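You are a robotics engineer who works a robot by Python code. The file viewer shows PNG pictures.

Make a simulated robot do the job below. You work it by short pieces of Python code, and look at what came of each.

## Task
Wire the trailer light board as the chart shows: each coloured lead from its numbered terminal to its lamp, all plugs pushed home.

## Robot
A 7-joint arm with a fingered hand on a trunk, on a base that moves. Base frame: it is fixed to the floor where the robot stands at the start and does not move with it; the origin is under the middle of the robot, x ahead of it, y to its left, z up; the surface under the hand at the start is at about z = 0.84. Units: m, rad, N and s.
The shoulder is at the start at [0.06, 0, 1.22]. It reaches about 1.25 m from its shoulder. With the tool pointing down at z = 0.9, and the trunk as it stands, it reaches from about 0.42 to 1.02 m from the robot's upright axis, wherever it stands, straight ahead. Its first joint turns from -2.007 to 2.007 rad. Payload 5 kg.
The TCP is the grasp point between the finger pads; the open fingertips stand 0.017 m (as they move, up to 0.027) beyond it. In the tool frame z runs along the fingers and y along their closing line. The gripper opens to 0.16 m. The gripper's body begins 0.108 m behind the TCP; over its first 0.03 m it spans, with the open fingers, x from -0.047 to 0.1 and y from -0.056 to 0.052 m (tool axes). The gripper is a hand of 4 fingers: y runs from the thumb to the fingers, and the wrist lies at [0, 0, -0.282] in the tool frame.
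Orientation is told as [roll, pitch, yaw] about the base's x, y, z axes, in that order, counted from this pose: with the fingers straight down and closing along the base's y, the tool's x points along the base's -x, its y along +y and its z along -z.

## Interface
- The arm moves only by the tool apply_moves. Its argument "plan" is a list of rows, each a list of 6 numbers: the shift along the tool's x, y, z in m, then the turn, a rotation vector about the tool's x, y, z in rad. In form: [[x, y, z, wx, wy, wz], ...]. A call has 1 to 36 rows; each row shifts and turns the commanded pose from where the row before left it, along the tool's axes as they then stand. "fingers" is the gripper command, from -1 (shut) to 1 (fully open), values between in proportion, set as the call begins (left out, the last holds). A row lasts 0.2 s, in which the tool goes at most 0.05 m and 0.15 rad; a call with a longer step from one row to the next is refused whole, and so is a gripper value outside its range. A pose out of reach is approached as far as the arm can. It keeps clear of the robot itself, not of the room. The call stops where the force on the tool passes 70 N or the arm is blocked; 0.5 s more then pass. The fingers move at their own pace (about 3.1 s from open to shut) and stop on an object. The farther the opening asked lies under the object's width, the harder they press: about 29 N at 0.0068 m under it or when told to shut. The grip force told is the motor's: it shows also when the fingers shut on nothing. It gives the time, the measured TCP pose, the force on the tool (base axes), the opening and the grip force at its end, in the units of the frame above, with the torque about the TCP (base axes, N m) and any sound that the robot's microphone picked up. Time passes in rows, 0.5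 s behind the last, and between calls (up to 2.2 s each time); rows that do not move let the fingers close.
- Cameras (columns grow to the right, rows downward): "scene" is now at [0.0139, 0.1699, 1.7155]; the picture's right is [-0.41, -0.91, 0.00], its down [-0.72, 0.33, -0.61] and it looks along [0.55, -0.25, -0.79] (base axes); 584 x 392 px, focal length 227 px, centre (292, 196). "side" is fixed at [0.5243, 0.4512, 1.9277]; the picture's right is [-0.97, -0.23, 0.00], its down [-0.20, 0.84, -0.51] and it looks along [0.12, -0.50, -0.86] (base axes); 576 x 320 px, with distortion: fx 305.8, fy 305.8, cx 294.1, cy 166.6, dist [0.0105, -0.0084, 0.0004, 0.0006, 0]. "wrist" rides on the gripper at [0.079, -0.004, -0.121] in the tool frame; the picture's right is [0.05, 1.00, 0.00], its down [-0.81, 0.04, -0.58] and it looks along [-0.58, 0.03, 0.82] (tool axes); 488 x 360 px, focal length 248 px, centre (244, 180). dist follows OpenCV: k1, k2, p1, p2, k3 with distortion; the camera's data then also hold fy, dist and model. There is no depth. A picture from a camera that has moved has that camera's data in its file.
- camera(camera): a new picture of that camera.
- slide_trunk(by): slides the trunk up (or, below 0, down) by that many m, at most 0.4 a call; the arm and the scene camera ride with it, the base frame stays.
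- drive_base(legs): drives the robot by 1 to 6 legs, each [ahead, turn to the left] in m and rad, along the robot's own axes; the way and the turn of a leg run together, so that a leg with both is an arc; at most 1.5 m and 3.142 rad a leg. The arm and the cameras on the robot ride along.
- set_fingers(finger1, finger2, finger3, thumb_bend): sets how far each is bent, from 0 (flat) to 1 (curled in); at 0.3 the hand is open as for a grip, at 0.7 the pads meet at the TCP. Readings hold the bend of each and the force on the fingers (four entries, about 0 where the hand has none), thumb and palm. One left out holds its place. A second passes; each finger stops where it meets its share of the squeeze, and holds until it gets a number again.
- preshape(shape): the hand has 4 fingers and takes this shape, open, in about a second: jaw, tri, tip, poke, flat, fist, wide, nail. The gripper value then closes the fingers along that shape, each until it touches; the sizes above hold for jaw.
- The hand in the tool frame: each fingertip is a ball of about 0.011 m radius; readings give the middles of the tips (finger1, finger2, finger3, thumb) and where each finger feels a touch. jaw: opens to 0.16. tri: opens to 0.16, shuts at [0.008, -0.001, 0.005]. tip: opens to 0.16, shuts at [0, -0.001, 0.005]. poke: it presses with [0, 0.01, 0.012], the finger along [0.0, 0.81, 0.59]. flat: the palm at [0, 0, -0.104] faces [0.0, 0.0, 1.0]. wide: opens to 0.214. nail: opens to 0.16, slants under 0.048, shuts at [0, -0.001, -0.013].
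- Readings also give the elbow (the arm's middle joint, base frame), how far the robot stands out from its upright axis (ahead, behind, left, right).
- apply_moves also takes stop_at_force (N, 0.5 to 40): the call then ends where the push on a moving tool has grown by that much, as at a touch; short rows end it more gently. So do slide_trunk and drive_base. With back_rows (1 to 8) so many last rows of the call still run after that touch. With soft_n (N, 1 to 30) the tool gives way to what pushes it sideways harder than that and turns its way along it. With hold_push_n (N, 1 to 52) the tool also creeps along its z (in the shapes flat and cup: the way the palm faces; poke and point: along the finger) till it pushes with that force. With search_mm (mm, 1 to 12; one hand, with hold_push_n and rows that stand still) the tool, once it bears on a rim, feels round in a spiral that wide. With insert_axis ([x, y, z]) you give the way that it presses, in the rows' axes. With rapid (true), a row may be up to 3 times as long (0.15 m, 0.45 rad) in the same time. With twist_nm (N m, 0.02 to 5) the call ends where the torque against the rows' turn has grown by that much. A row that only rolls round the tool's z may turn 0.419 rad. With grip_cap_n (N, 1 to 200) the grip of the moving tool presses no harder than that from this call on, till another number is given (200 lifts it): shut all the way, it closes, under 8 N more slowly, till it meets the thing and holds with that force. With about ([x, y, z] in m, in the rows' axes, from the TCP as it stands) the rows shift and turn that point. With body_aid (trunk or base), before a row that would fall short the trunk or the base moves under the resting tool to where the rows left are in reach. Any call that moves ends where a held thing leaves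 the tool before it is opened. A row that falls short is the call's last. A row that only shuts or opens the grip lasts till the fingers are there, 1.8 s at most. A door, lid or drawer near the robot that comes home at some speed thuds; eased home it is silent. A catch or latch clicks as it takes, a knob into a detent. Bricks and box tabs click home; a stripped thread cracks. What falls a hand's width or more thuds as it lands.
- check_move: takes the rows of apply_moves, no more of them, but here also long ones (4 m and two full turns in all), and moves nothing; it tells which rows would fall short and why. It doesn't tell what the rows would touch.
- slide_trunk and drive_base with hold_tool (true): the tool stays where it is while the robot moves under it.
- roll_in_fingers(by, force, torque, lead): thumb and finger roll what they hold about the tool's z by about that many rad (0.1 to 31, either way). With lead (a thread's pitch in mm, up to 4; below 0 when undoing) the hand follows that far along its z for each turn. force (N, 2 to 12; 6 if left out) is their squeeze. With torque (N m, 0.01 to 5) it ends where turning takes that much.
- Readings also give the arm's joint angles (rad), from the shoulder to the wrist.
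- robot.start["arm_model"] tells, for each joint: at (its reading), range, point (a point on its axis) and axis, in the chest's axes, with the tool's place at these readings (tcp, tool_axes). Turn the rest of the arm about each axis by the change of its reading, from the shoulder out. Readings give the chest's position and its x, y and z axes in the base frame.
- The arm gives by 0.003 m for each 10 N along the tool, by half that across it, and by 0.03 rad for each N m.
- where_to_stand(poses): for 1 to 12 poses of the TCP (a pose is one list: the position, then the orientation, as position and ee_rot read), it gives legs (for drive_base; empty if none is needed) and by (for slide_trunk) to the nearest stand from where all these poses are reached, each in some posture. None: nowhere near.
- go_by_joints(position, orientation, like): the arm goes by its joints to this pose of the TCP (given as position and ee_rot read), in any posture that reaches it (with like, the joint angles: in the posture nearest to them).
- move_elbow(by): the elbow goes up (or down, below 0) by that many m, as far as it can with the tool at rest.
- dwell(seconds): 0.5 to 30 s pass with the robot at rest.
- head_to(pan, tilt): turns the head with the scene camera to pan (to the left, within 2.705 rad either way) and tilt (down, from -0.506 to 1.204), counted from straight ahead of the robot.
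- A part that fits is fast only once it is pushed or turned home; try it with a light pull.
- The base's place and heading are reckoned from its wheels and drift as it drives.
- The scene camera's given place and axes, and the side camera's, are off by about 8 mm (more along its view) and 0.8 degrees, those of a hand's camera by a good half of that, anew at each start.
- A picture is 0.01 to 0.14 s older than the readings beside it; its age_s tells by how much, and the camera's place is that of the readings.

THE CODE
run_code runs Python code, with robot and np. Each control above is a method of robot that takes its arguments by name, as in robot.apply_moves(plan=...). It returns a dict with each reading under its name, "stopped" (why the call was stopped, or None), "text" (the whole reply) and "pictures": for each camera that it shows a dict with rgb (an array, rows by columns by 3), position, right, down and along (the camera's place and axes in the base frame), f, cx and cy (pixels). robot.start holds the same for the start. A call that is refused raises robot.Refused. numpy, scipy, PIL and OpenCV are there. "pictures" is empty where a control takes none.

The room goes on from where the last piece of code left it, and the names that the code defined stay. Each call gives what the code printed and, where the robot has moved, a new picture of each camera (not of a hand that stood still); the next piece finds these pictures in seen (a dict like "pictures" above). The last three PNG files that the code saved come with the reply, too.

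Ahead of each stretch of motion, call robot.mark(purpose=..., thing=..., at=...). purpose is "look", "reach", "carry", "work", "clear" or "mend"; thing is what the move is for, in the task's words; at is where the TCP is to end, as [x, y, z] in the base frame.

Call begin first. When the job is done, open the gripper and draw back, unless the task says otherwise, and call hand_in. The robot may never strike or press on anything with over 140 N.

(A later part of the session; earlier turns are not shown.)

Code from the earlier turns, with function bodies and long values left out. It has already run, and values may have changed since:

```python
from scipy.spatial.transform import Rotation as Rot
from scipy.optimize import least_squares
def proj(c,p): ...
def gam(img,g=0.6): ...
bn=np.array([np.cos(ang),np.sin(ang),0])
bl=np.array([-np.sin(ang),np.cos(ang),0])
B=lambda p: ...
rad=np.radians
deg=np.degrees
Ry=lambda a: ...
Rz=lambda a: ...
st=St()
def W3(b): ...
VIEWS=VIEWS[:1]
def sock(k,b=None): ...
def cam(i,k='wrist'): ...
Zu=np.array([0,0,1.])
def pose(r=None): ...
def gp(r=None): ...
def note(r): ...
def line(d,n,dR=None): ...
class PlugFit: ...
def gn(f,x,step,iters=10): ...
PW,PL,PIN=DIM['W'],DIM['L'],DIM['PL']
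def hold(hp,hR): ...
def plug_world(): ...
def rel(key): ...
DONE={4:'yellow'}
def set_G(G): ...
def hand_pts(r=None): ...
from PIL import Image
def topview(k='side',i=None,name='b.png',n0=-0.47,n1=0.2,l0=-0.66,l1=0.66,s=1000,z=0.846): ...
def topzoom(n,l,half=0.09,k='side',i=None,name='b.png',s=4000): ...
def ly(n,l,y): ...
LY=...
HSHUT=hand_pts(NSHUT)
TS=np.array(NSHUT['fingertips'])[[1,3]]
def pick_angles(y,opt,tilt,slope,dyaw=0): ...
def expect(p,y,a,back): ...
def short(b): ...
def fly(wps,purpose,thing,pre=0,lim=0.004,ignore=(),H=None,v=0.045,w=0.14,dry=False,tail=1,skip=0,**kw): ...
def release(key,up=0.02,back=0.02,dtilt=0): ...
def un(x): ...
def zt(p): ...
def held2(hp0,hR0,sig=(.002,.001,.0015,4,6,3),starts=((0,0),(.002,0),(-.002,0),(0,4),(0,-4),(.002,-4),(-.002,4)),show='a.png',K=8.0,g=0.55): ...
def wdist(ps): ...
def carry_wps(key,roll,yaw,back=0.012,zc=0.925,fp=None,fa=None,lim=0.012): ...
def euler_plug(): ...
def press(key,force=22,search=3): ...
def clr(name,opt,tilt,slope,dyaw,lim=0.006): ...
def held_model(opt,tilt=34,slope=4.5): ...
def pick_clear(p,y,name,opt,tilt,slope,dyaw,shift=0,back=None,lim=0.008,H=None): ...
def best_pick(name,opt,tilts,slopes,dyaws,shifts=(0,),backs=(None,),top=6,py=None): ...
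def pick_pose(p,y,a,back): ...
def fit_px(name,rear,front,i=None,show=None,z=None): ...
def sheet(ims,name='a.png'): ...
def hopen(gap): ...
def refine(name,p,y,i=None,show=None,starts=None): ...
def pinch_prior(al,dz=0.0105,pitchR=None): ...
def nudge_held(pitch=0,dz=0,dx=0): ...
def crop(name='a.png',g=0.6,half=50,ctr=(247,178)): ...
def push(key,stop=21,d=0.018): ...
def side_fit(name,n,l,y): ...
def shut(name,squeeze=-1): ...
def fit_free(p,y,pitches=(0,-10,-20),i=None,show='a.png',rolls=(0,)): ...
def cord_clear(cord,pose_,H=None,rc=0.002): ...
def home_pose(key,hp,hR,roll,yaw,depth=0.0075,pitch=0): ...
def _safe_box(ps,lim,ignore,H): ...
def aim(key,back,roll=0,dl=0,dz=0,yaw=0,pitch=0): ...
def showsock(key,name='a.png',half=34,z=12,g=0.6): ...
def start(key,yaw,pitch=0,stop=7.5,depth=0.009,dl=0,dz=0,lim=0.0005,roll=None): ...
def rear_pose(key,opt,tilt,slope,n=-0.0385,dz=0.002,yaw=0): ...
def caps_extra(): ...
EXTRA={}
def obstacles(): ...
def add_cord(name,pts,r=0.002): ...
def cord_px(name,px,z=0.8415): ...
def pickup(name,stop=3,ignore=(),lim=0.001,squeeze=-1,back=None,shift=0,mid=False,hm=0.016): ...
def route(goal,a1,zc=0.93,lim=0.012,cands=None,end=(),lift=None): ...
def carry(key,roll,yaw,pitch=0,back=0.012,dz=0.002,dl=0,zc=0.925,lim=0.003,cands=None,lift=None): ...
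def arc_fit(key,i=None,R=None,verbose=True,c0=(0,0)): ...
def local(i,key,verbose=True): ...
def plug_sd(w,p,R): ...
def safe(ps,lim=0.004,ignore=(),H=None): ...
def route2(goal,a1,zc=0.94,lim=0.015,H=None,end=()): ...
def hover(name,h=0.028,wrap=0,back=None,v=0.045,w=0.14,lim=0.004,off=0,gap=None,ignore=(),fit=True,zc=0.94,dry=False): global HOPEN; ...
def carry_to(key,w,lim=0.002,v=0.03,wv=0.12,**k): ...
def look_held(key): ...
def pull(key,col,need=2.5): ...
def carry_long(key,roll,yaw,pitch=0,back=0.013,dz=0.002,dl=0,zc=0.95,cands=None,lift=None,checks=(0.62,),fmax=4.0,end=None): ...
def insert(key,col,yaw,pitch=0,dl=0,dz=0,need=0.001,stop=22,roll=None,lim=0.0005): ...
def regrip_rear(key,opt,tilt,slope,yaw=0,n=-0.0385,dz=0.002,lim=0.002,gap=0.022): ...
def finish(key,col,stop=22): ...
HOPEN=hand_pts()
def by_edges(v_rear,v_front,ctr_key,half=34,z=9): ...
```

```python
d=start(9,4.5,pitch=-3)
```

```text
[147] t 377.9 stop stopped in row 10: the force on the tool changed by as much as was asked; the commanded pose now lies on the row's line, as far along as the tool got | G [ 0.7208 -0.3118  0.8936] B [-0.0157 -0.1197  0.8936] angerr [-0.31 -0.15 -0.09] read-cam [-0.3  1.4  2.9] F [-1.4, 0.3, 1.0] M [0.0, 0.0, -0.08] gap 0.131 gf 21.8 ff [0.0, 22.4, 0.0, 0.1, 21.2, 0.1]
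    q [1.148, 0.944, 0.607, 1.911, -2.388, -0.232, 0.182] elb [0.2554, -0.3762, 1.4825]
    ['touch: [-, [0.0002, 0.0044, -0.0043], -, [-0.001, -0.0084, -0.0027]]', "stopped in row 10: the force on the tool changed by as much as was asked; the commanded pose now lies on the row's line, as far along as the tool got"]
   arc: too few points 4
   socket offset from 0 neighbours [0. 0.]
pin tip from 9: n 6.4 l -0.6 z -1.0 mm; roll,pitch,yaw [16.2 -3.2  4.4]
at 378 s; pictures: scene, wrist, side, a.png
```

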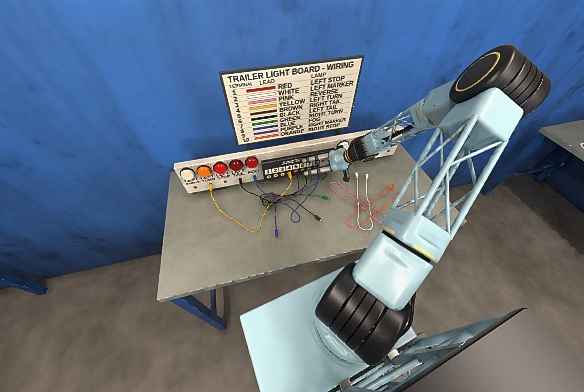

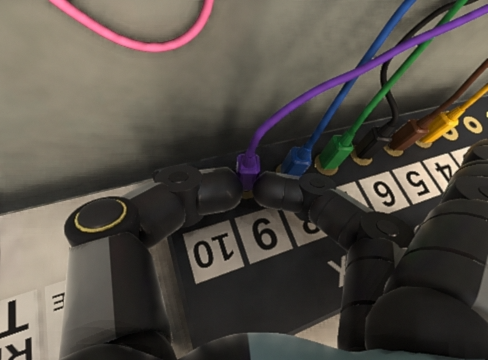

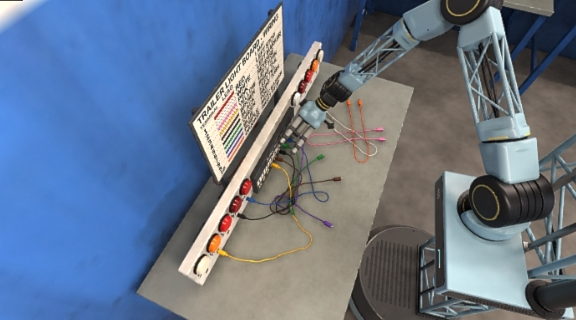

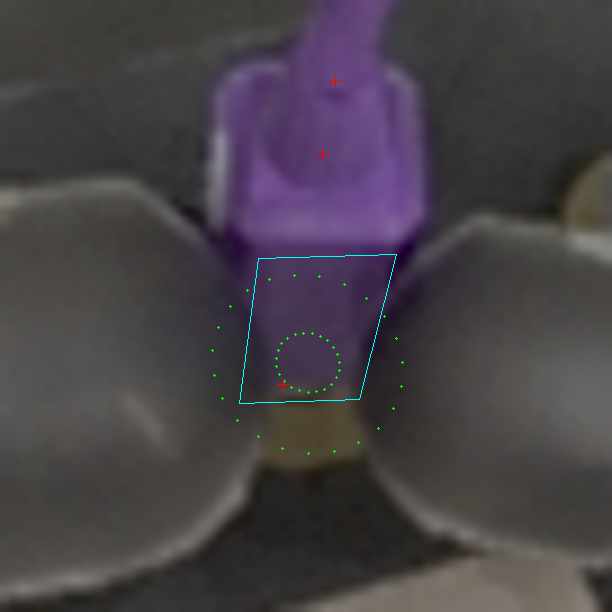

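```python
def finish(key,col,stop=22,n=-0.0385,dz=0.003):
    ey=pose()[1]@(TS[0]-TS[1]); ey/=np.linalg.norm(ey); d=sock(key)+st.soff+bn*n+Zu*dz-ey*0.0012-gp(); print('   trim mm',(np.array([d@bn,d@bl,d[2]])*1e3).round(1))
    if np.linalg.norm(d)>0.007: raise SystemExit
    r=robot.apply_moves(plan=(line(d,1) if np.linalg.norm(d)>0.0015 else [])+[[0.]*6]*3,fingers=-1); print('   squeeze',r['grasp_force'],r['bend']); r=robot.set_fingers(finger1=0,finger3=0); note(r)
    if r['grasp_force']<6: raise SystemExit
    if not push(key,stop,0.02): raise SystemExit
    pull(key,col,need=0.5)
regrip_rear(9,'A',40,24,yaw=1.5,dz=0.005,lim=0.001)
```

```text
[148] t 380.9 stop None | G [ 0.6752 -0.3042  0.9001] B [-0.0619 -0.1199  0.9001] angerr [ 0.18  0.07 -0.17] read-cam [0.1 0.6 1.1] F [0.0, -0.1, -0.7] M [-0.02, 0.01, -0.01] gap 0.0227 gf 0.2 ff [0.0, 0.1, 0.0, 0.1, 0.0, 0.0]
    q [1.438, 1.164, 0.906, 2.009, -2.351, -0.024, 0.023] elb [0.1551, -0.4597, 1.389]
   arc 9 l,z mm [-0.4 -0.6] R 9.7 inliers 29 of 30
   tips [[-41.5, 20.4, 16.1], [-38.9, -21.0, -4.2]]
at 381 s; pictures: scene, wrist, side, a.png
```

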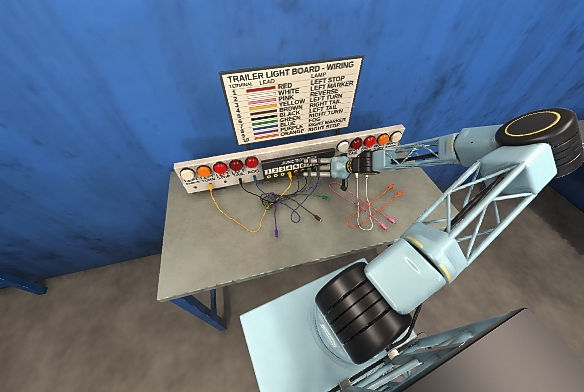

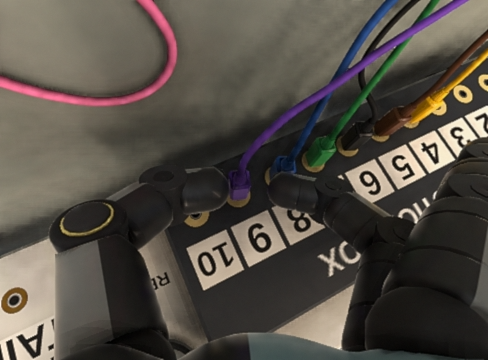

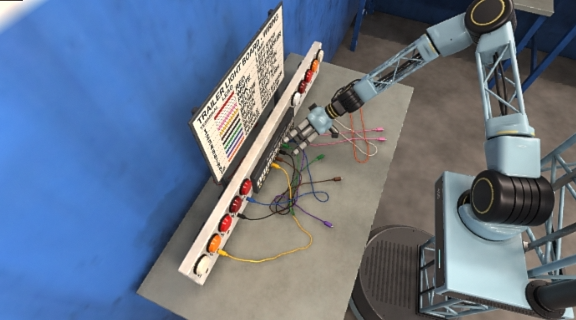

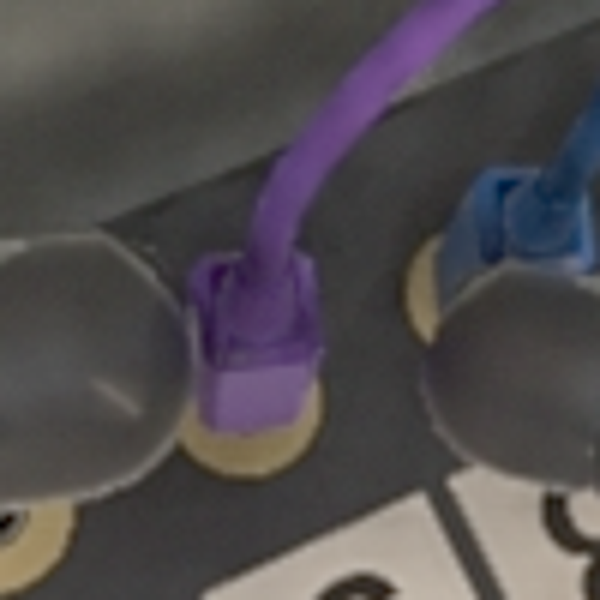

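```python
def finish(key,col,stop=22,n=-0.0385,dz=0.003,dl=0.):
    ey=pose()[1]@(TS[0]-TS[1]); ey/=np.linalg.norm(ey); up=np.cross(bn,ey); up*=np.sign(up[2])/np.linalg.norm(up)
    d=sock(key)+st.soff+bn*n+up*dz+bl*dl-ey*0.0012-gp(); print('   trim mm',(np.array([d@bn,d@bl,d[2]])*1e3).round(1))
    if np.linalg.norm(d)>0.008: raise SystemExit
    r=robot.apply_moves(plan=(line(d,1) if np.linalg.norm(d)>0.0015 else [])+[[0.]*6]*3,fingers=-1); print('   squeeze',r['grasp_force'],r['bend']); r=robot.set_fingers(finger1=0,finger3=0); note(r)
    if r['grasp_force']<6: raise SystemExit
    if not push(key,stop,0.02): raise SystemExit
    pull(key,col,need=0.5)
finish(9,'purple',dl=-0.001)
```

```text
trim mm [ 1.3 -2.8 -3.9]
   squeeze 28.9 [0.04, 0.74, 0.05, 0.59]
[149] t 383.0 stop None | G [ 0.6767 -0.3082  0.8956] B [-0.0598 -0.1236  0.8956] angerr [ 0.23 -0.17 -0.18] read-cam [1.  1.6 1.9] F [-0.2, 1.1, 0.5] M [0.0, 0.02, 0.0] gap 0.1302 gf 22.9 ff [0.0, 22.6, 0.0, 0.1, 22.3, 0.0]
    q [1.433, 1.171, 0.899, 1.997, -2.353, -0.033, 0.019] elb [0.1603, -0.4613, 1.3896]
    ['mean force: [-0.28, 0.94, 0.32]', 'touch: [-, [-0.0028, 0.0063, -0.0082], -, [-0.0004, -0.0071, -0.0086]]']
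[150] t 385.1 stop stopped in row 8: the force on the tool changed by as much as was asked; the commanded pose now lies on the row's line, as far along as the tool got | G [ 0.6833 -0.3102  0.8963] B [-0.0529 -0.1245  0.8963] angerr [ 0.17 -0.03 -0.31] read-cam [-0.4  2.   1.6] F [-4.7, 0.1, 3.8] M [-0.02, -0.02, -0.03] gap 0.1298 gf 26.0 ff [0.1, 26.7, 0.1, 0.0, 25.3, 0.0]
    q [1.421, 1.169, 0.895, 1.983, -2.339, -0.035, 0.014] elb [0.1633, -0.4586, 1.3896]
    ['touch: [-, [-0.0012, 0.007, -0.0089], -, [-0.001, -0.0061, -0.008]]', 'heard: snap', "stopped in row 8: the force on the tool changed by as much as was asked; the commanded pose now lies on the row's line, as far along as the tool got"]
   moved n,l,z mm [ 6.9 -0.9  0.7] SNAP
[151] t 386.0 stop None | G [ 0.683  -0.3078  0.8956] B [-0.0536 -0.1222  0.8956] angerr [ 0.3   0.07 -0.16] read-cam [-0.4 -0.7  1.4] F [4.6, -1.0, 1.9] M [-0.04, 0.02, -0.02] gap 0.1299 gf 22.1 ff [0.0, 23.2, 0.0, 0.0, 22.0, 0.1]
    q [1.422, 1.169, 0.895, 1.986, -2.337, -0.035, 0.012] elb [0.1618, -0.4598, 1.3885]
    ['mean force: [5.06, -0.62, 2.16]', 'touch: [-, [-0.0033, 0.0069, -0.0087], -, [-0.003, -0.0071, -0.0082]]']
   pull N 4.7 hand came back mm 0.7
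at 386 s; pictures: scene, wrist, side, a.png
```

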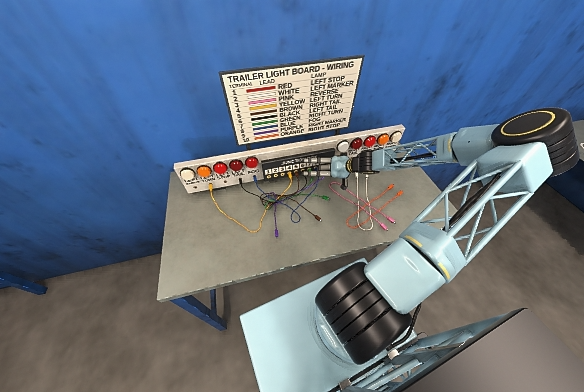

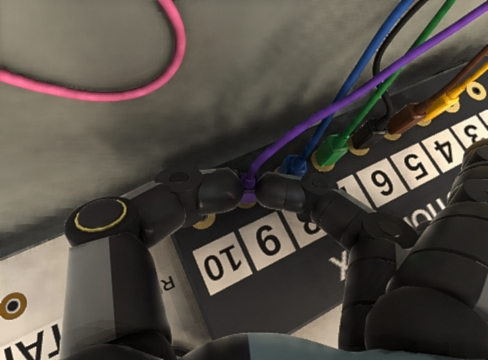

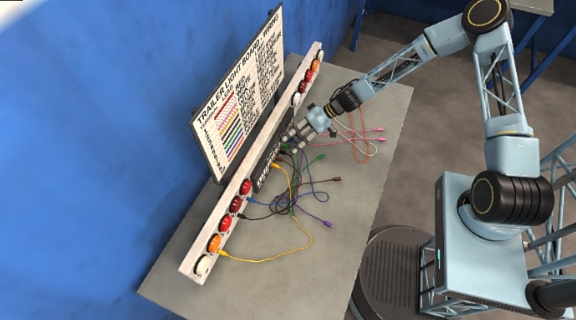

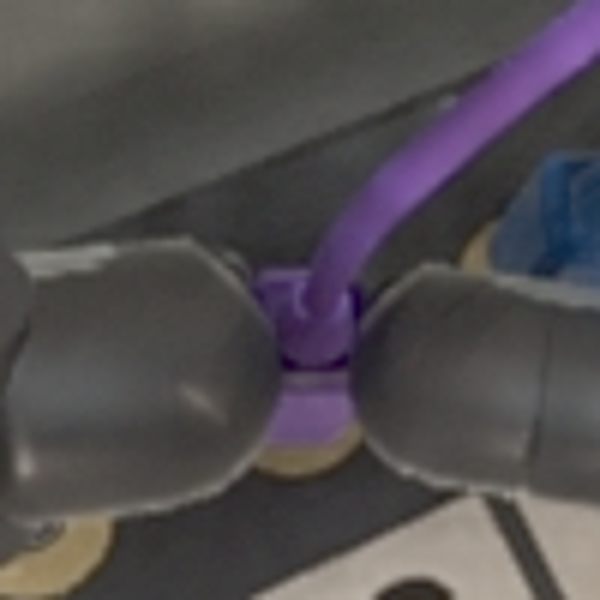

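```python
ims=[]
for i,box in ((92,(300,0,488,170)),(94,(300,0,488,170))):
    ims.append(np.array(Image.fromarray(gam(cam(i)['rgb'],0.8)).crop(box).resize((752,680),Image.LANCZOS)))
Image.fromarray(np.hstack(ims)).save('a.png')
topzoom(-0.25,-0.3,half=0.19,s=2200,i=96)
```

```text
at 386 s; pictures: a.png, b.png
```

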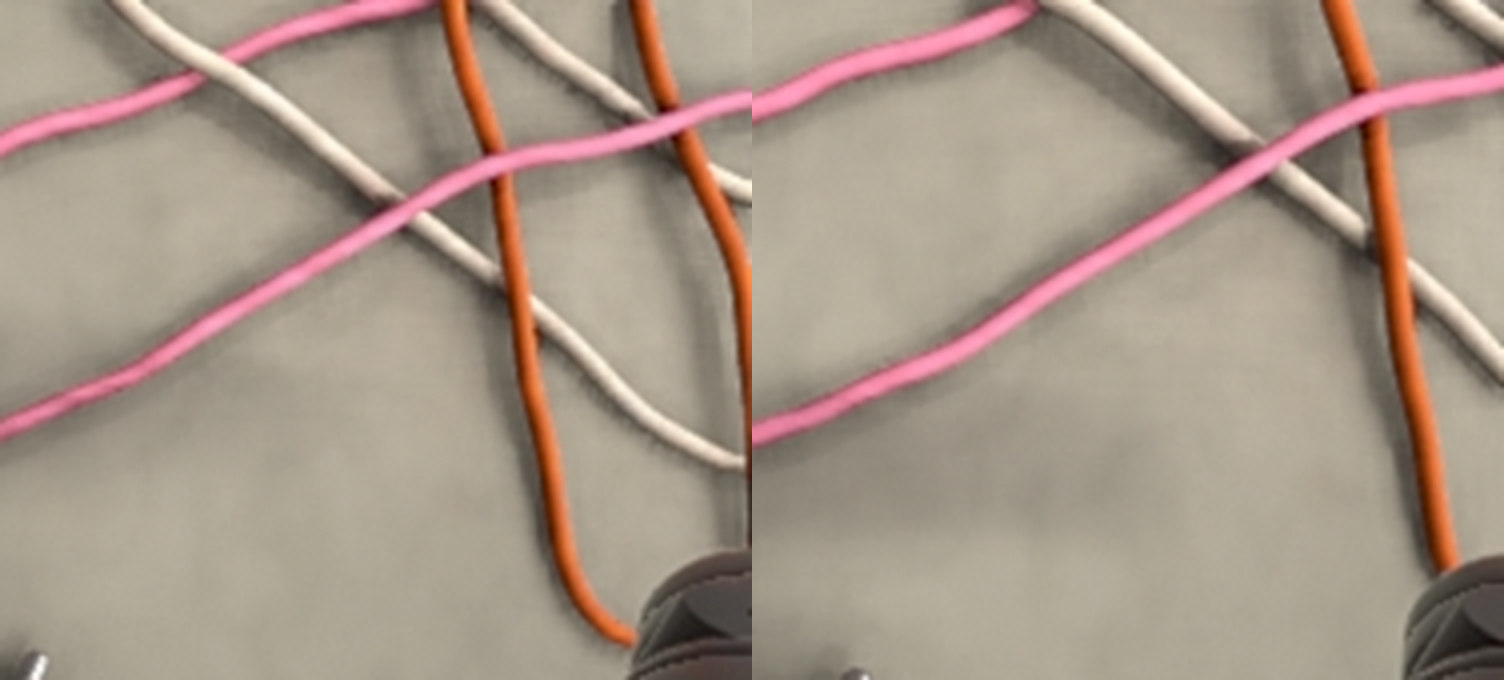

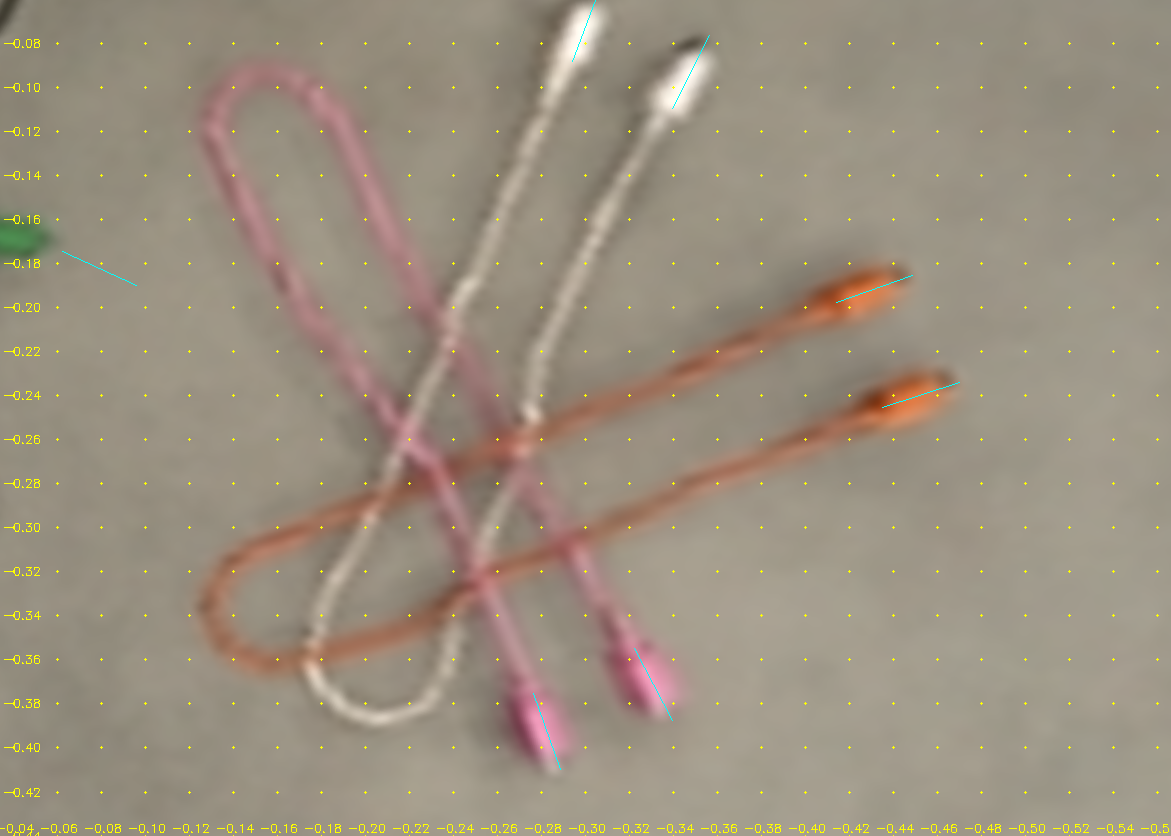

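```python
side_fit('pink2',-0.394,-0.280,-168); side_fit('pink1',-0.373,-0.329,-160); side_fit('green1',-0.181,-0.088,-133)
for k in ('white1','white2','orange1','orange2'):
    b=B(LY[k][0]); side_fit(k,b[0]-0.004,b[1],LY[k][1])
keep=HOPEN; HOPEN=hopen(0.021)
best_pick('pink2','B',(34,),(3,4.5),(20,25,30,35),(0,-0.001),(0.008,0.011),top=8)
HOPEN=keep
```

```text
(0.0063, 34, 3, 35, -0.001, 0.011, {'f3-table': 6.3, 'th2-pink1': 6.5})
(0.0062, 34, 4.5, 35, 0, 0.011, {'th-pink1': 7.7, 'th2-pink1': 6.2})
(0.0062, 34, 4.5, 35, -0.001, 0.011, {'th-pink1': 7.7, 'th2-pink1': 6.2})
(0.0058, 34, 3, 35, 0, 0.011, {'f3-table': 5.8, 'th2-pink1': 6.5})
(0.0044, 34, 3, 35, -0.001, 0.008, {'th-pink1': 5.9, 'th2-pink1': 4.4})
(0.0043, 34, 3, 35, 0, 0.008, {'f3-table': 7.7, 'th-pink1': 5.8, 'th2-pink1': 4.3})
(0.004, 34, 4.5, 35, -0.001, 0.008, {'th-pink1': 5.5, 'th2-pink1': 4.0})
(0.0039, 34, 4.5, 35, 0, 0.008, {'th-pink1': 5.4, 'th2-pink1': 3.9})
at 386 s; pictures: none, as the robot has not moved
```

```python
release(9,up=0.025,back=0.025); HOPEN=hand_pts()
st.thing="pink lead's first plug"; st.pick=dict(opt='B',tilt=34,slope=4,dyaw=30)
im=hover('pink2',h=0.028,zc=0.97,back=0.010,gap=0.021,w=0.148); sheet([im,refine('pink1',*LY['pink1'])])
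```

```text
[152] t 388.9 stop None | G [ 0.656  -0.3042  0.921 ] B [-0.0808 -0.1233  0.921 ] angerr [-0.06  0.13  0.3 ] read-cam [ 0.4  1.1 -0.3] F [0.3, -0.4, 0.1] M [0.01, 0.0, 0.02] gap 0.0232 gf 0.1 ff [0.1, 0.0, 0.0, 0.0, 0.0, 0.0]
    q [1.471, 1.11, 0.913, 2.054, -2.325, -0.044, 0.003] elb [0.1387, -0.4534, 1.4158]
tool yaw -7.0 -> -319.0
via (0.5, 0.5, 0) wrist dist 0.465 {}
[153] t 400.2 stop None | G [ 0.33   -0.4022  0.8797] B [-0.3853 -0.2755  0.8797] angerr [-0.3   0.13 -0.12] read-cam [-0.   2.2 -0.1] F [-0.7, 0.0, 0.0] M [0.01, -0.03, 0.0] gap 0.0203 gf 0.1 ff [0.0, 0.0, 0.1, 0.0, 0.0, 0.1]
    q [-0.29, 1.461, -1.237, 2.159, 1.105, 0.85, 2.412] elb [0.5501, 0.1024, 1.259]
    ['mean force: [0.42, 0.28, -0.31]']
pink2 B [-0.3929 -0.277   0.8452] yaw -166.7 cost 11976 moved mm [1.1 3.  0. ]
pink1 B [-0.3707 -0.3252  0.8455] yaw -161.7 cost 16024 moved mm [2.3 3.8 0. ]
at 400 s; pictures: scene, wrist, side, a.png
```

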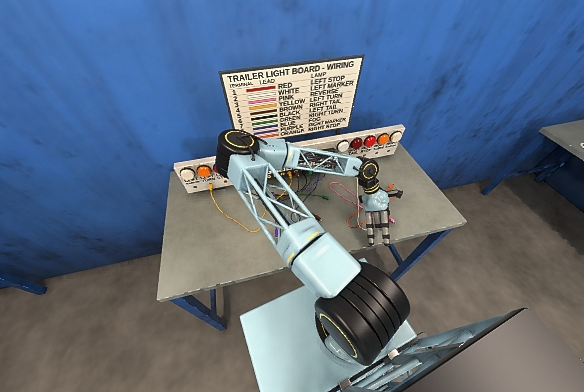

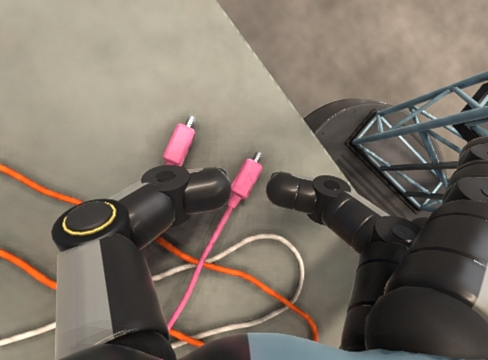

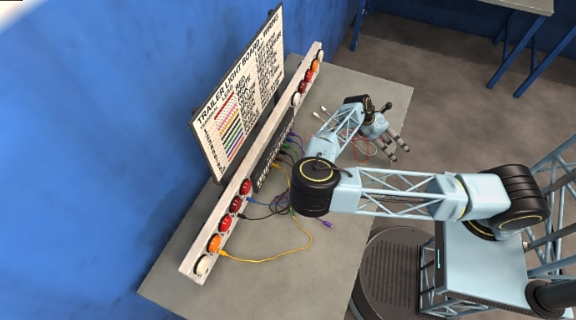

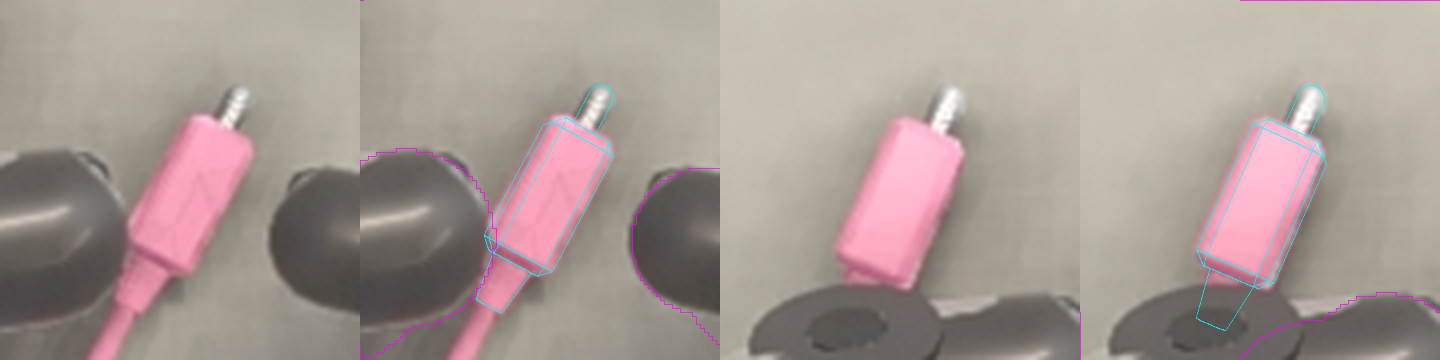

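```python
st.pick['dyaw']=31
print(short(pick_clear(*LY['pink2'],'pink2',shift=-0.001,back=0.009,**st.pick)))
pickup('pink2',back=0.009,shift=-0.001)
```

```text
{'f3-table': 3.1, 'th-pink1': 3.8, 'th2-pink1': 2.3}
[154] t 402.5 stop stopped in row 6: the force on the tool changed by as much as was asked; the commanded pose now lies on the row's line, as far along as the tool got | G [ 0.3315 -0.398   0.857 ] B [-0.3845 -0.2711  0.857 ] angerr [ 0.18 -0.16  0.01] read-cam [-1.8  0.3 -1.6] F [-0.2, -0.2, 1.6] M [-0.02, -0.01, 0.01] gap 0.0208 gf 0.1 ff [0.0, 0.0, 0.0, 0.0, 1.9, 0.0]
    q [-0.283, 1.468, -1.185, 2.161, 1.152, 0.796, 2.372] elb [0.5489, 0.1029, 1.2519]
    ['touch: [-, -, -, [-0.0073, -0.0247, -0.003]]', "stopped in row 6: the force on the tool changed by as much as was asked; the commanded pose now lies on the row's line, as far along as the tool got"]
   tip heights mm [53.3 20.6 17.6 16.2] touch z [None, None, None, 0.8419] zt 0.8387 off along,across mm -1.6 -1.3
[155] t 404.8 stop None | G [ 0.3309 -0.3978  0.8568] B [-0.3852 -0.2709  0.8568] angerr [ 0.2  -0.09 -0.  ] read-cam [-1.4 -0.8 -1.1] F [0.8, -0.3, 0.6] M [0.0, 0.03, 0.0] gap 0.1304 gf 22.7 ff [0.1, 22.9, 0.0, 0.0, 22.4, 0.0]
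    q [-0.284, 1.468, -1.185, 2.161, 1.15, 0.796, 2.37] elb [0.5489, 0.1029, 1.2519]
    ['mean force: [0.06, 0.0, 0.44]', 'touch: [-, [0.0013, 0.0062, -0.0118], -, [-0.0029, -0.0067, -0.0106]]']
   tips [0.0001, 0.0134, -0.0122] [-0.0007, -0.0169, -0.0149] behind centre mm 10.1
held: shift mm [ 0.5 -0.1  0.6] rot [-2.   0.8 -2.5] cost 25233 [27586, 27653, 27605, 27764, 27925] tips mid in plug mm [-10.8   1.1   9.5]
   plug roll,pitch,yaw [  -6.1    0.5 -138.2] pinch square to -135.7
at 405 s; pictures: scene, wrist, side, a.png
```

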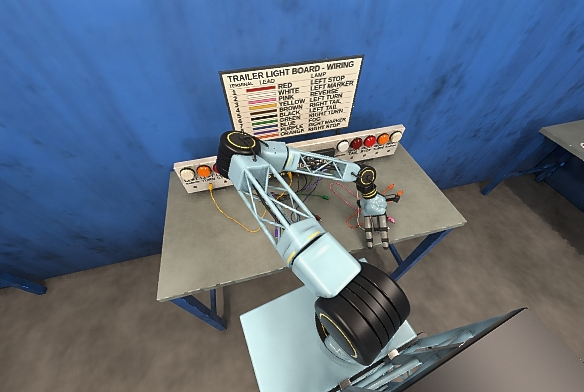

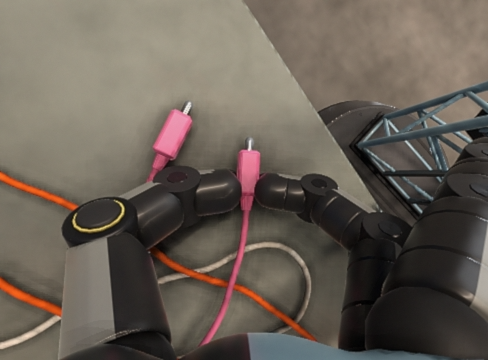

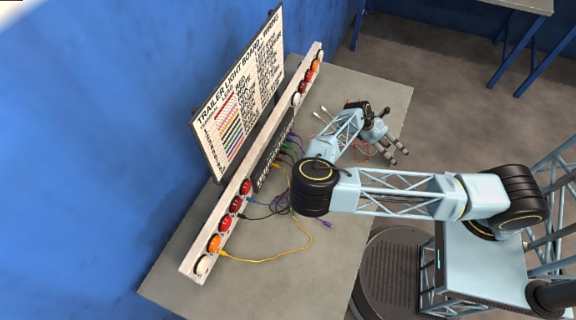

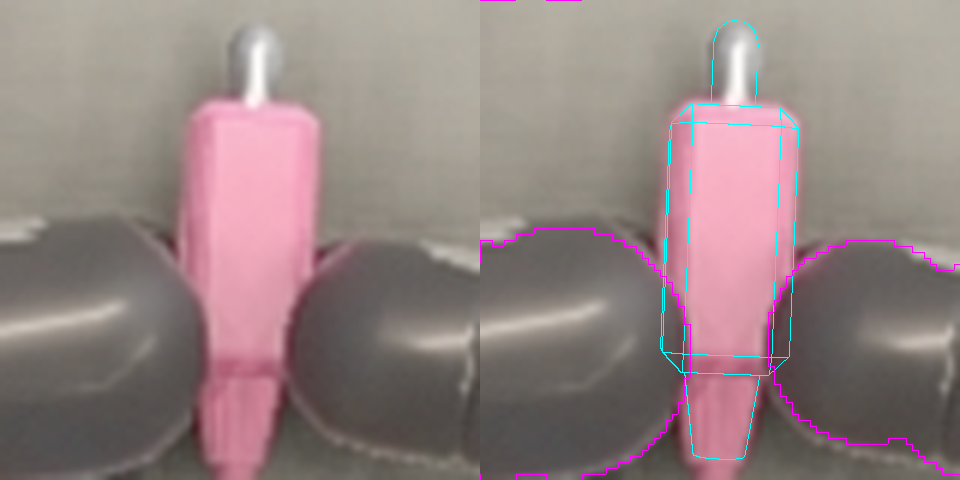

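```python
def free6(i,p,R,sig=(.01,.01,.006,15,20,10),starts=((0,0),(0,10),(0,-10),(.004,0),(.004,10),(.004,-10)),d=None):
    t=np.array(VIEWS[i]['r']['fingertips']); tips=[(t[3],0.0115),(t[3]+[0,-.012,-.003],0.012),(t[1],0.0098),(t[1]+[0,.012,-.004],0.0098)]
    F=PlugFit(i,p,R,tips,half=48); F.prep(p,R,grow=4,use=6); sg=np.r_[sig[:3],rad(np.array(sig[3:]))]
    un=lambda x:(p+R@x[:3],R@Rot.from_rotvec(x[3:]).as_matrix()); f=lambda x:np.r_[F.resid(*un(x),d),8*x/sg]
    res=[gn(f,[0,0,s[0],0,rad(s[1]),0],[3e-4,3e-4,8e-4,.03,.04,.02],12) for s in starts]
    for x,c,_ in sorted(res,key=lambda r:r[1])[:3]: print('   ',(x[:3]*1e3).round(1),deg(x[3:]).round(1),round(c))
    x=min(res,key=lambda r:r[1])[0]; return F.show(*un(x),None,g=1.3,d=d)
ph=W3([-0.3929,-0.277,0.8484])
print('hover'); im1=free6(153,ph,Rz(rad(-166.7)))
print('held'); im2=free6(st.i,*plug_world())
Image.fromarray(np.vstack([im1,im2])).save('a.png')
```

```text
hover
    [-0.   0.  -1.8] [ 5.4  0.  -0.7] 15735
    [ 0.1  0.  -1.7] [ 6.2 -1.9 -0.5] 15745
    [ 0.1  0.1 -2.2] [ 5.9 -1.  -0.6] 15745
held
    [-0.4  0.   3.4] [-4.8 20.7 -1.5] 20261
    [-0.4  0.1  3.4] [-4.6 20.6 -1.5] 20271
    [-0.5 -0.1  2.5] [-5.6 13.6 -1.4] 20779
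at 405 s; pictures: a.png
```

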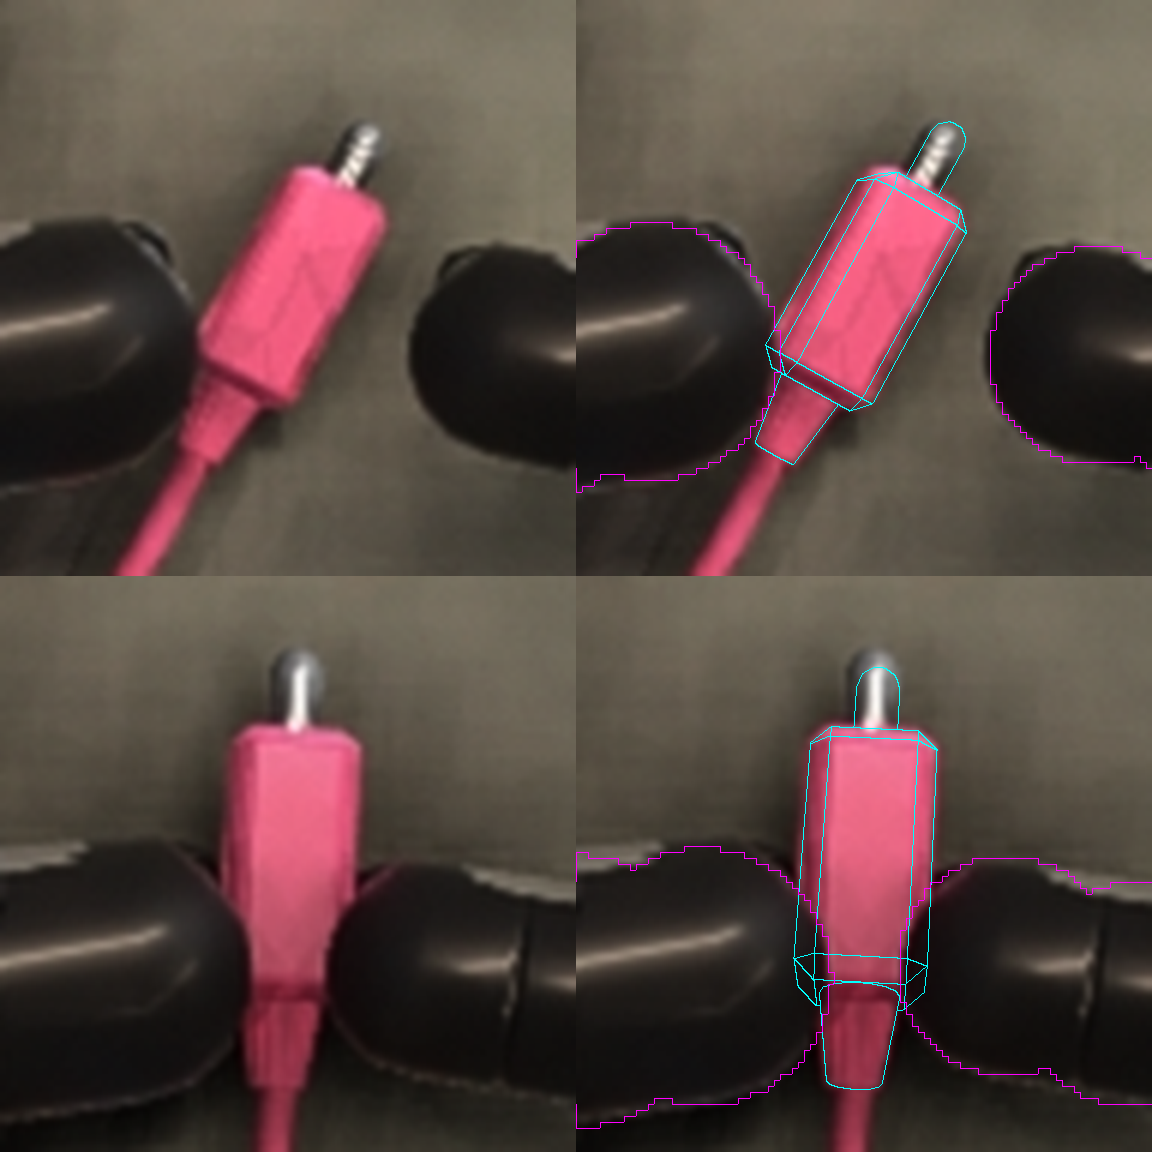

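```python
import inspect
print(st.r['text'][:1500])
print(st.a, st.hp, st.hR.round(2), LY.keys(), DONE, EXTRA.keys())
topview(); crop()
Image.fromarray(cam(st.i,'scene')['rgb']).resize((1168,784),Image.BICUBIC).save('c.png')
```

```text
t: 404.8
position: [0.322, -0.401, 0.8454]
ee_rot: [0.159, 0.586, 0.82]
force: [0.8, -0.3, 0.6]
mean force: [0.06, 0.0, 0.44]
moment: [0.0, 0.03, 0.0]
finger_gap: 0.1304
grasp_force: 22.7
shape: fingers
bend: [0.0, 0.74, 0.01, 0.87]
finger forces: [0.1, 22.9, 0.0, 0.0, 22.4, 0.0]
fingertips: [[0.03, 0.1254, -0.0143], [0.0001, 0.0134, -0.0122], [-0.0296, 0.123, -0.0139], [-0.0007, -0.0169, -0.0149]]
touch: [-, [0.0013, 0.0062, -0.0118], -, [-0.0029, -0.0067, -0.0106]]
joint angles: [-0.284, 1.468, -1.185, 2.161, 1.15, 0.796, 2.37]
elbow: [0.5489, 0.1029, 1.2519]
trunk travel left (down, up): [-0.572, 0.418]
robot x, y, heading: [0.0025, 0.0031, 0.003]
stands out: [0.622, 0.31, 0.35, 0.459]
chest position: [0.0004, 0.0002, 1.2161]
chest axes: [[1.0, 0.0, -0.0001], [0.0, 1.0, 0.0], [0.0001, 0.0, 1.0]]
head pan, tilt: [-0.424, 0.916]
[-316.3836  -34.        5.0136    3.    ] [ 0.0033 -0.0009  0.0004] [[ 0.82  0.02  0.57]
 [ 0.   -1.    0.03]
 [ 0.57 -0.02 -0.82]] dict_keys(['green1', 'brown1', 'purple1', 'white1', 'white2', 'orange1', 'orange2', 'pink1']) {4: 'yellow', 'LTURN': 'yellow', 5: 'brown', 6: 'black', 'LTAIL': 'black', 7: 'green', 'FOG': 'blue', 8: 'blue', 9: 'purple'} dict_keys([])
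at 405 s; pictures: b.png, a.png, c.png
```

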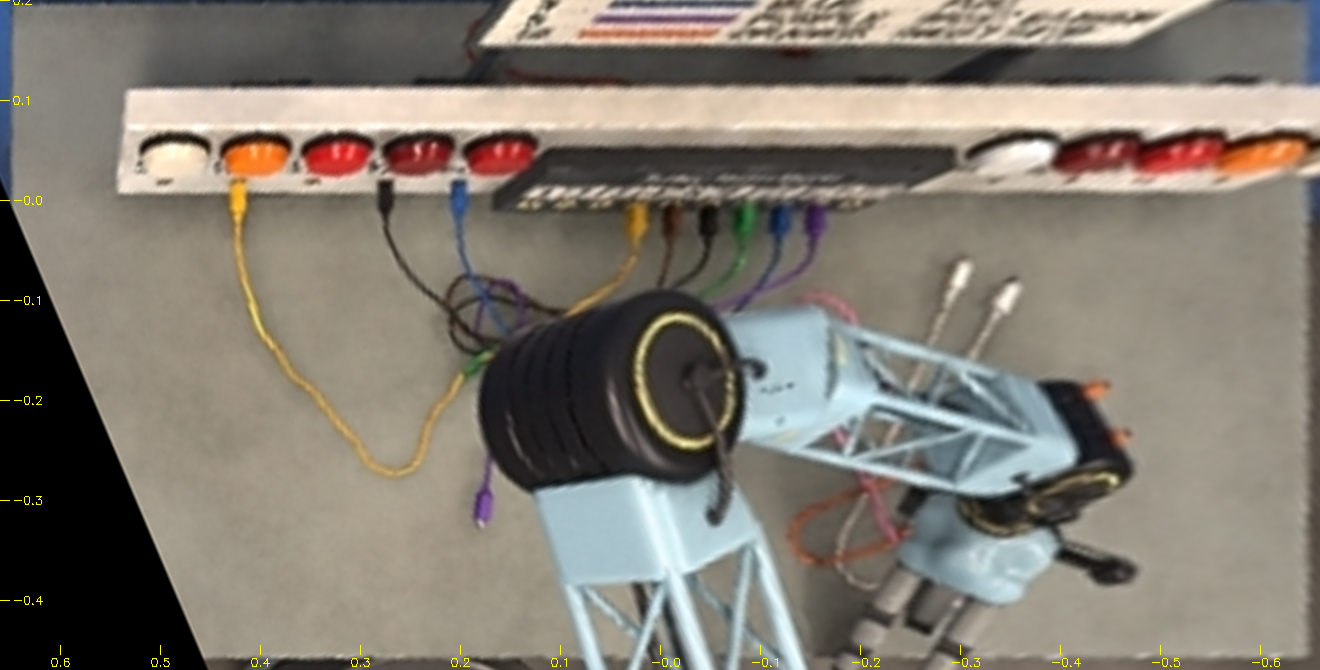

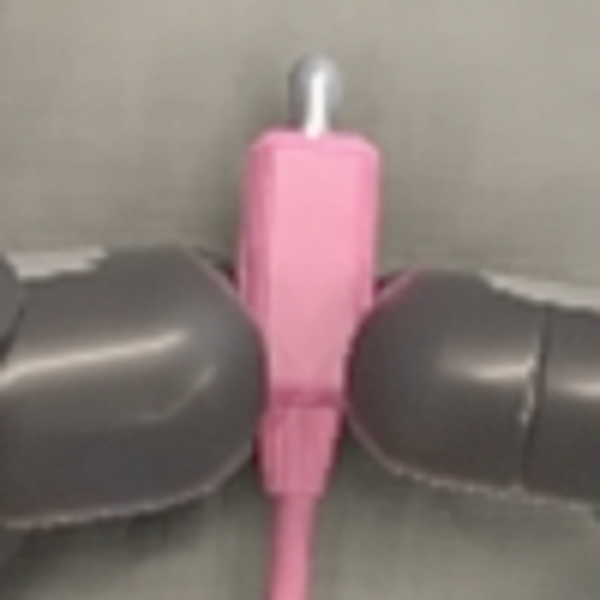

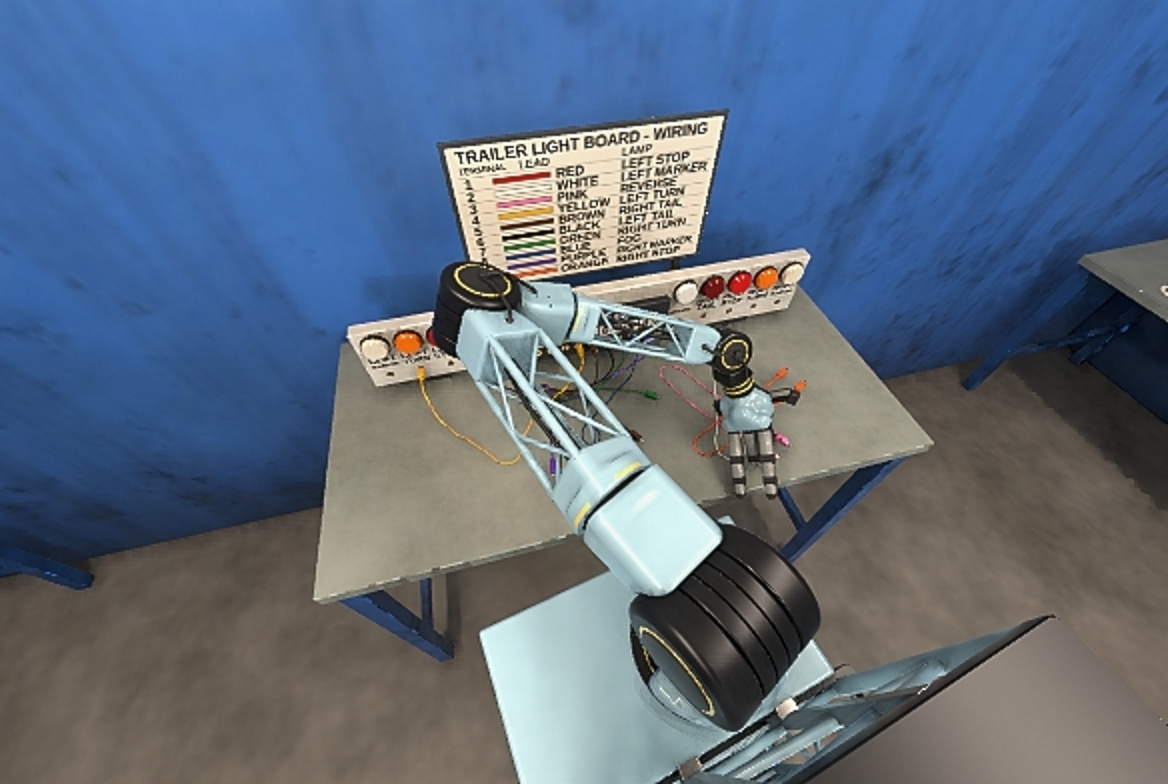

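```python
g,a=aim(3,0.013,roll=-16,yaw=-4.5); print(a, B(g))
for roll in (-12,-16,-20):
    p,R=home_pose(3,st.hp,st.hR,roll,-4.5,depth=0.004); print(roll, short(safe([(p,R)],0.008)))
carry_long(3,-16,-4.5,zc=0.96,lift=Zu*0.04,checks=(0.35,0.65)); topview()
```

```text
[-192.4904  -34.0195   15.0113    3.    ] [-0.0351  0.085   0.8946]
-12 {'f1-jbox': 3.6, 'f2-plug4': 4.1}
-16 {'f1-jbox': 3.3, 'f2-plug4': 6.3}
-20 {'f1-jbox': 2.9}
via (0.5, 0.5, 0) wrist dist 0.442 {}
   rows to 7 of 22 force [-0.5, -0.4, -1.8] grip 22.9
   rows to 14 of 22 force [0.2, 0.1, 0.5] grip 22.5
   rows to 22 of 22 force [-0.5, 0.2, 0.0] grip 22.6
[156] t 410.8 stop None | G [ 0.7383 -0.1093  0.8982] B [-0.033   0.0829  0.8982] angerr [-0.14 -0.4  -0.03] read-cam [-1.5 -0.8 -1. ] F [-0.5, 0.2, 0.0] M [0.01, -0.01, -0.01] gap 0.1304 gf 22.6 ff [0.0, 22.7, 0.0, 0.1, 22.0, 0.0]
    q [-0.363, 0.792, -0.412, 2.178, 0.567, -0.326, 1.278] elb [0.425, 0.1221, 1.5399]
    ['mean force: [0.03, 0.13, 0.2]', 'touch: [-, [0.0006, 0.0063, -0.0112], -, [-0.0028, -0.007, -0.0116]]']
   arc: too few points 1
   socket offset from 0 neighbours [0. 0.]
held: shift mm [-0.2  0.4  0.2] rot [ 0.5 -0.2 -0. ] cost 19164 [20277, 20359, 20305] tips mid in plug mm [-10.7   0.7   9.3]
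pin tip from 3: n -11.0 l -1.7 z 3.8 mm; roll,pitch,yaw [-15.5  -0.6  -4.5]
at 411 s; pictures: scene, wrist, side, a.png, b.png
```

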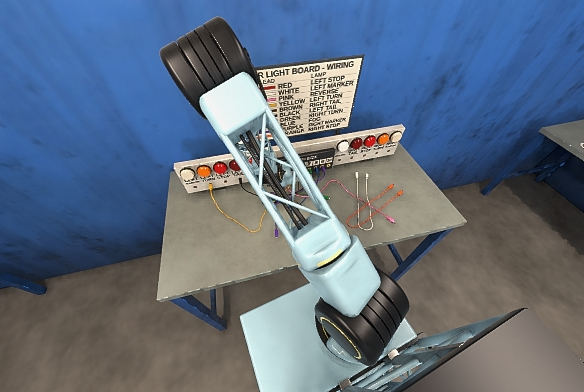

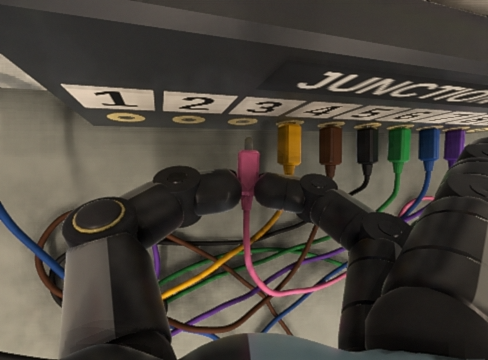

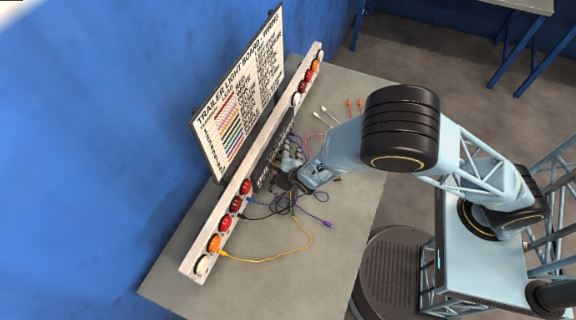

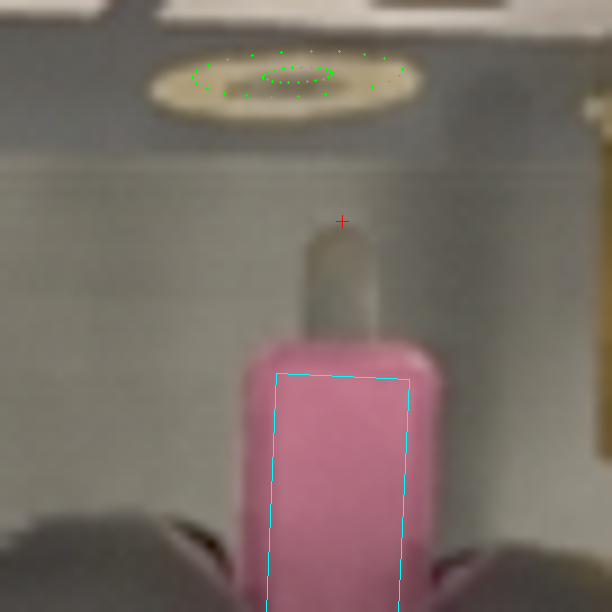

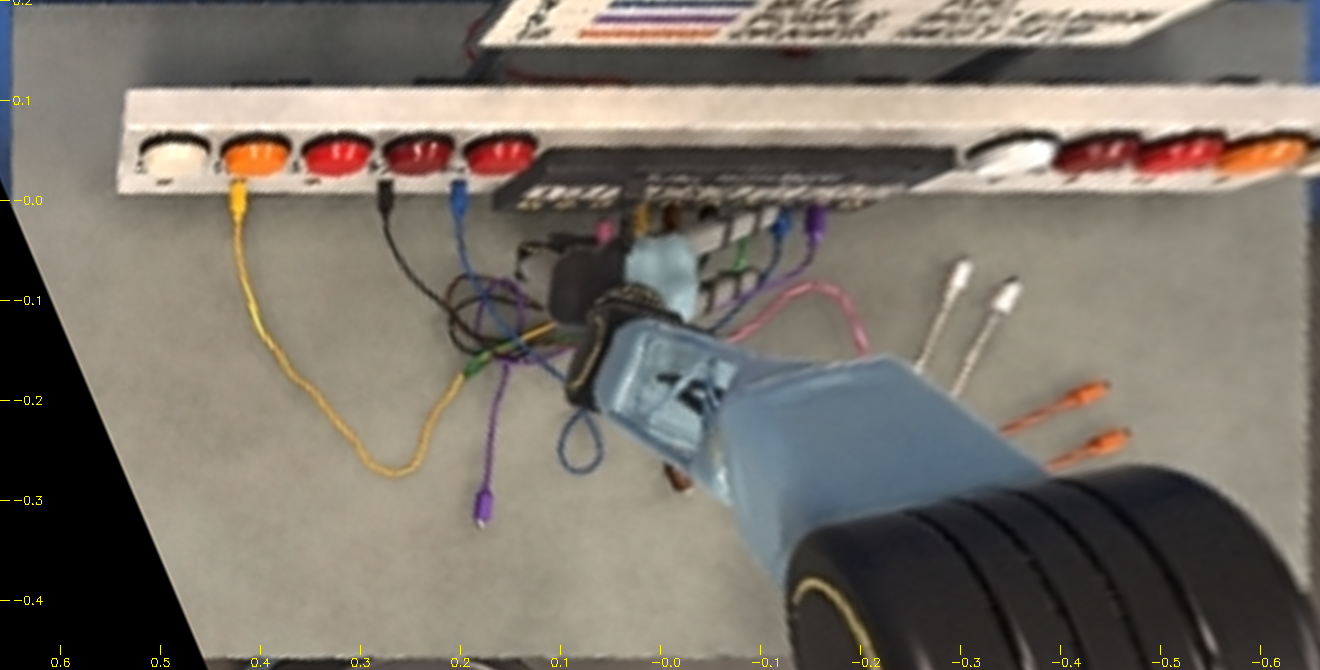

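```python
p,R=plug_world(); im=free6(st.i,p,R); Image.fromarray(np.array(im)).save('b.png') if not isinstance(im,Image.Image) else im.save('b.png')
crop(half=60,ctr=(250,165))
c=cam(st.i); print('cam',B(c['position']), 'plug',B(p))
```

```text
[ 0.6  0.8 12.2] [-1.2 35.9 -2.5] 16898
    [ 0.6  0.9 10.8] [-0.3 34.6 -2.6] 16921
    [-0.7  0.5  8.3] [ -0.6 -21.2   0.6] 17190
cam [-0.0565  0.1379  1.0462] plug [-0.0563  0.0852  0.8981]
at 411 s; pictures: b.png, a.png
```

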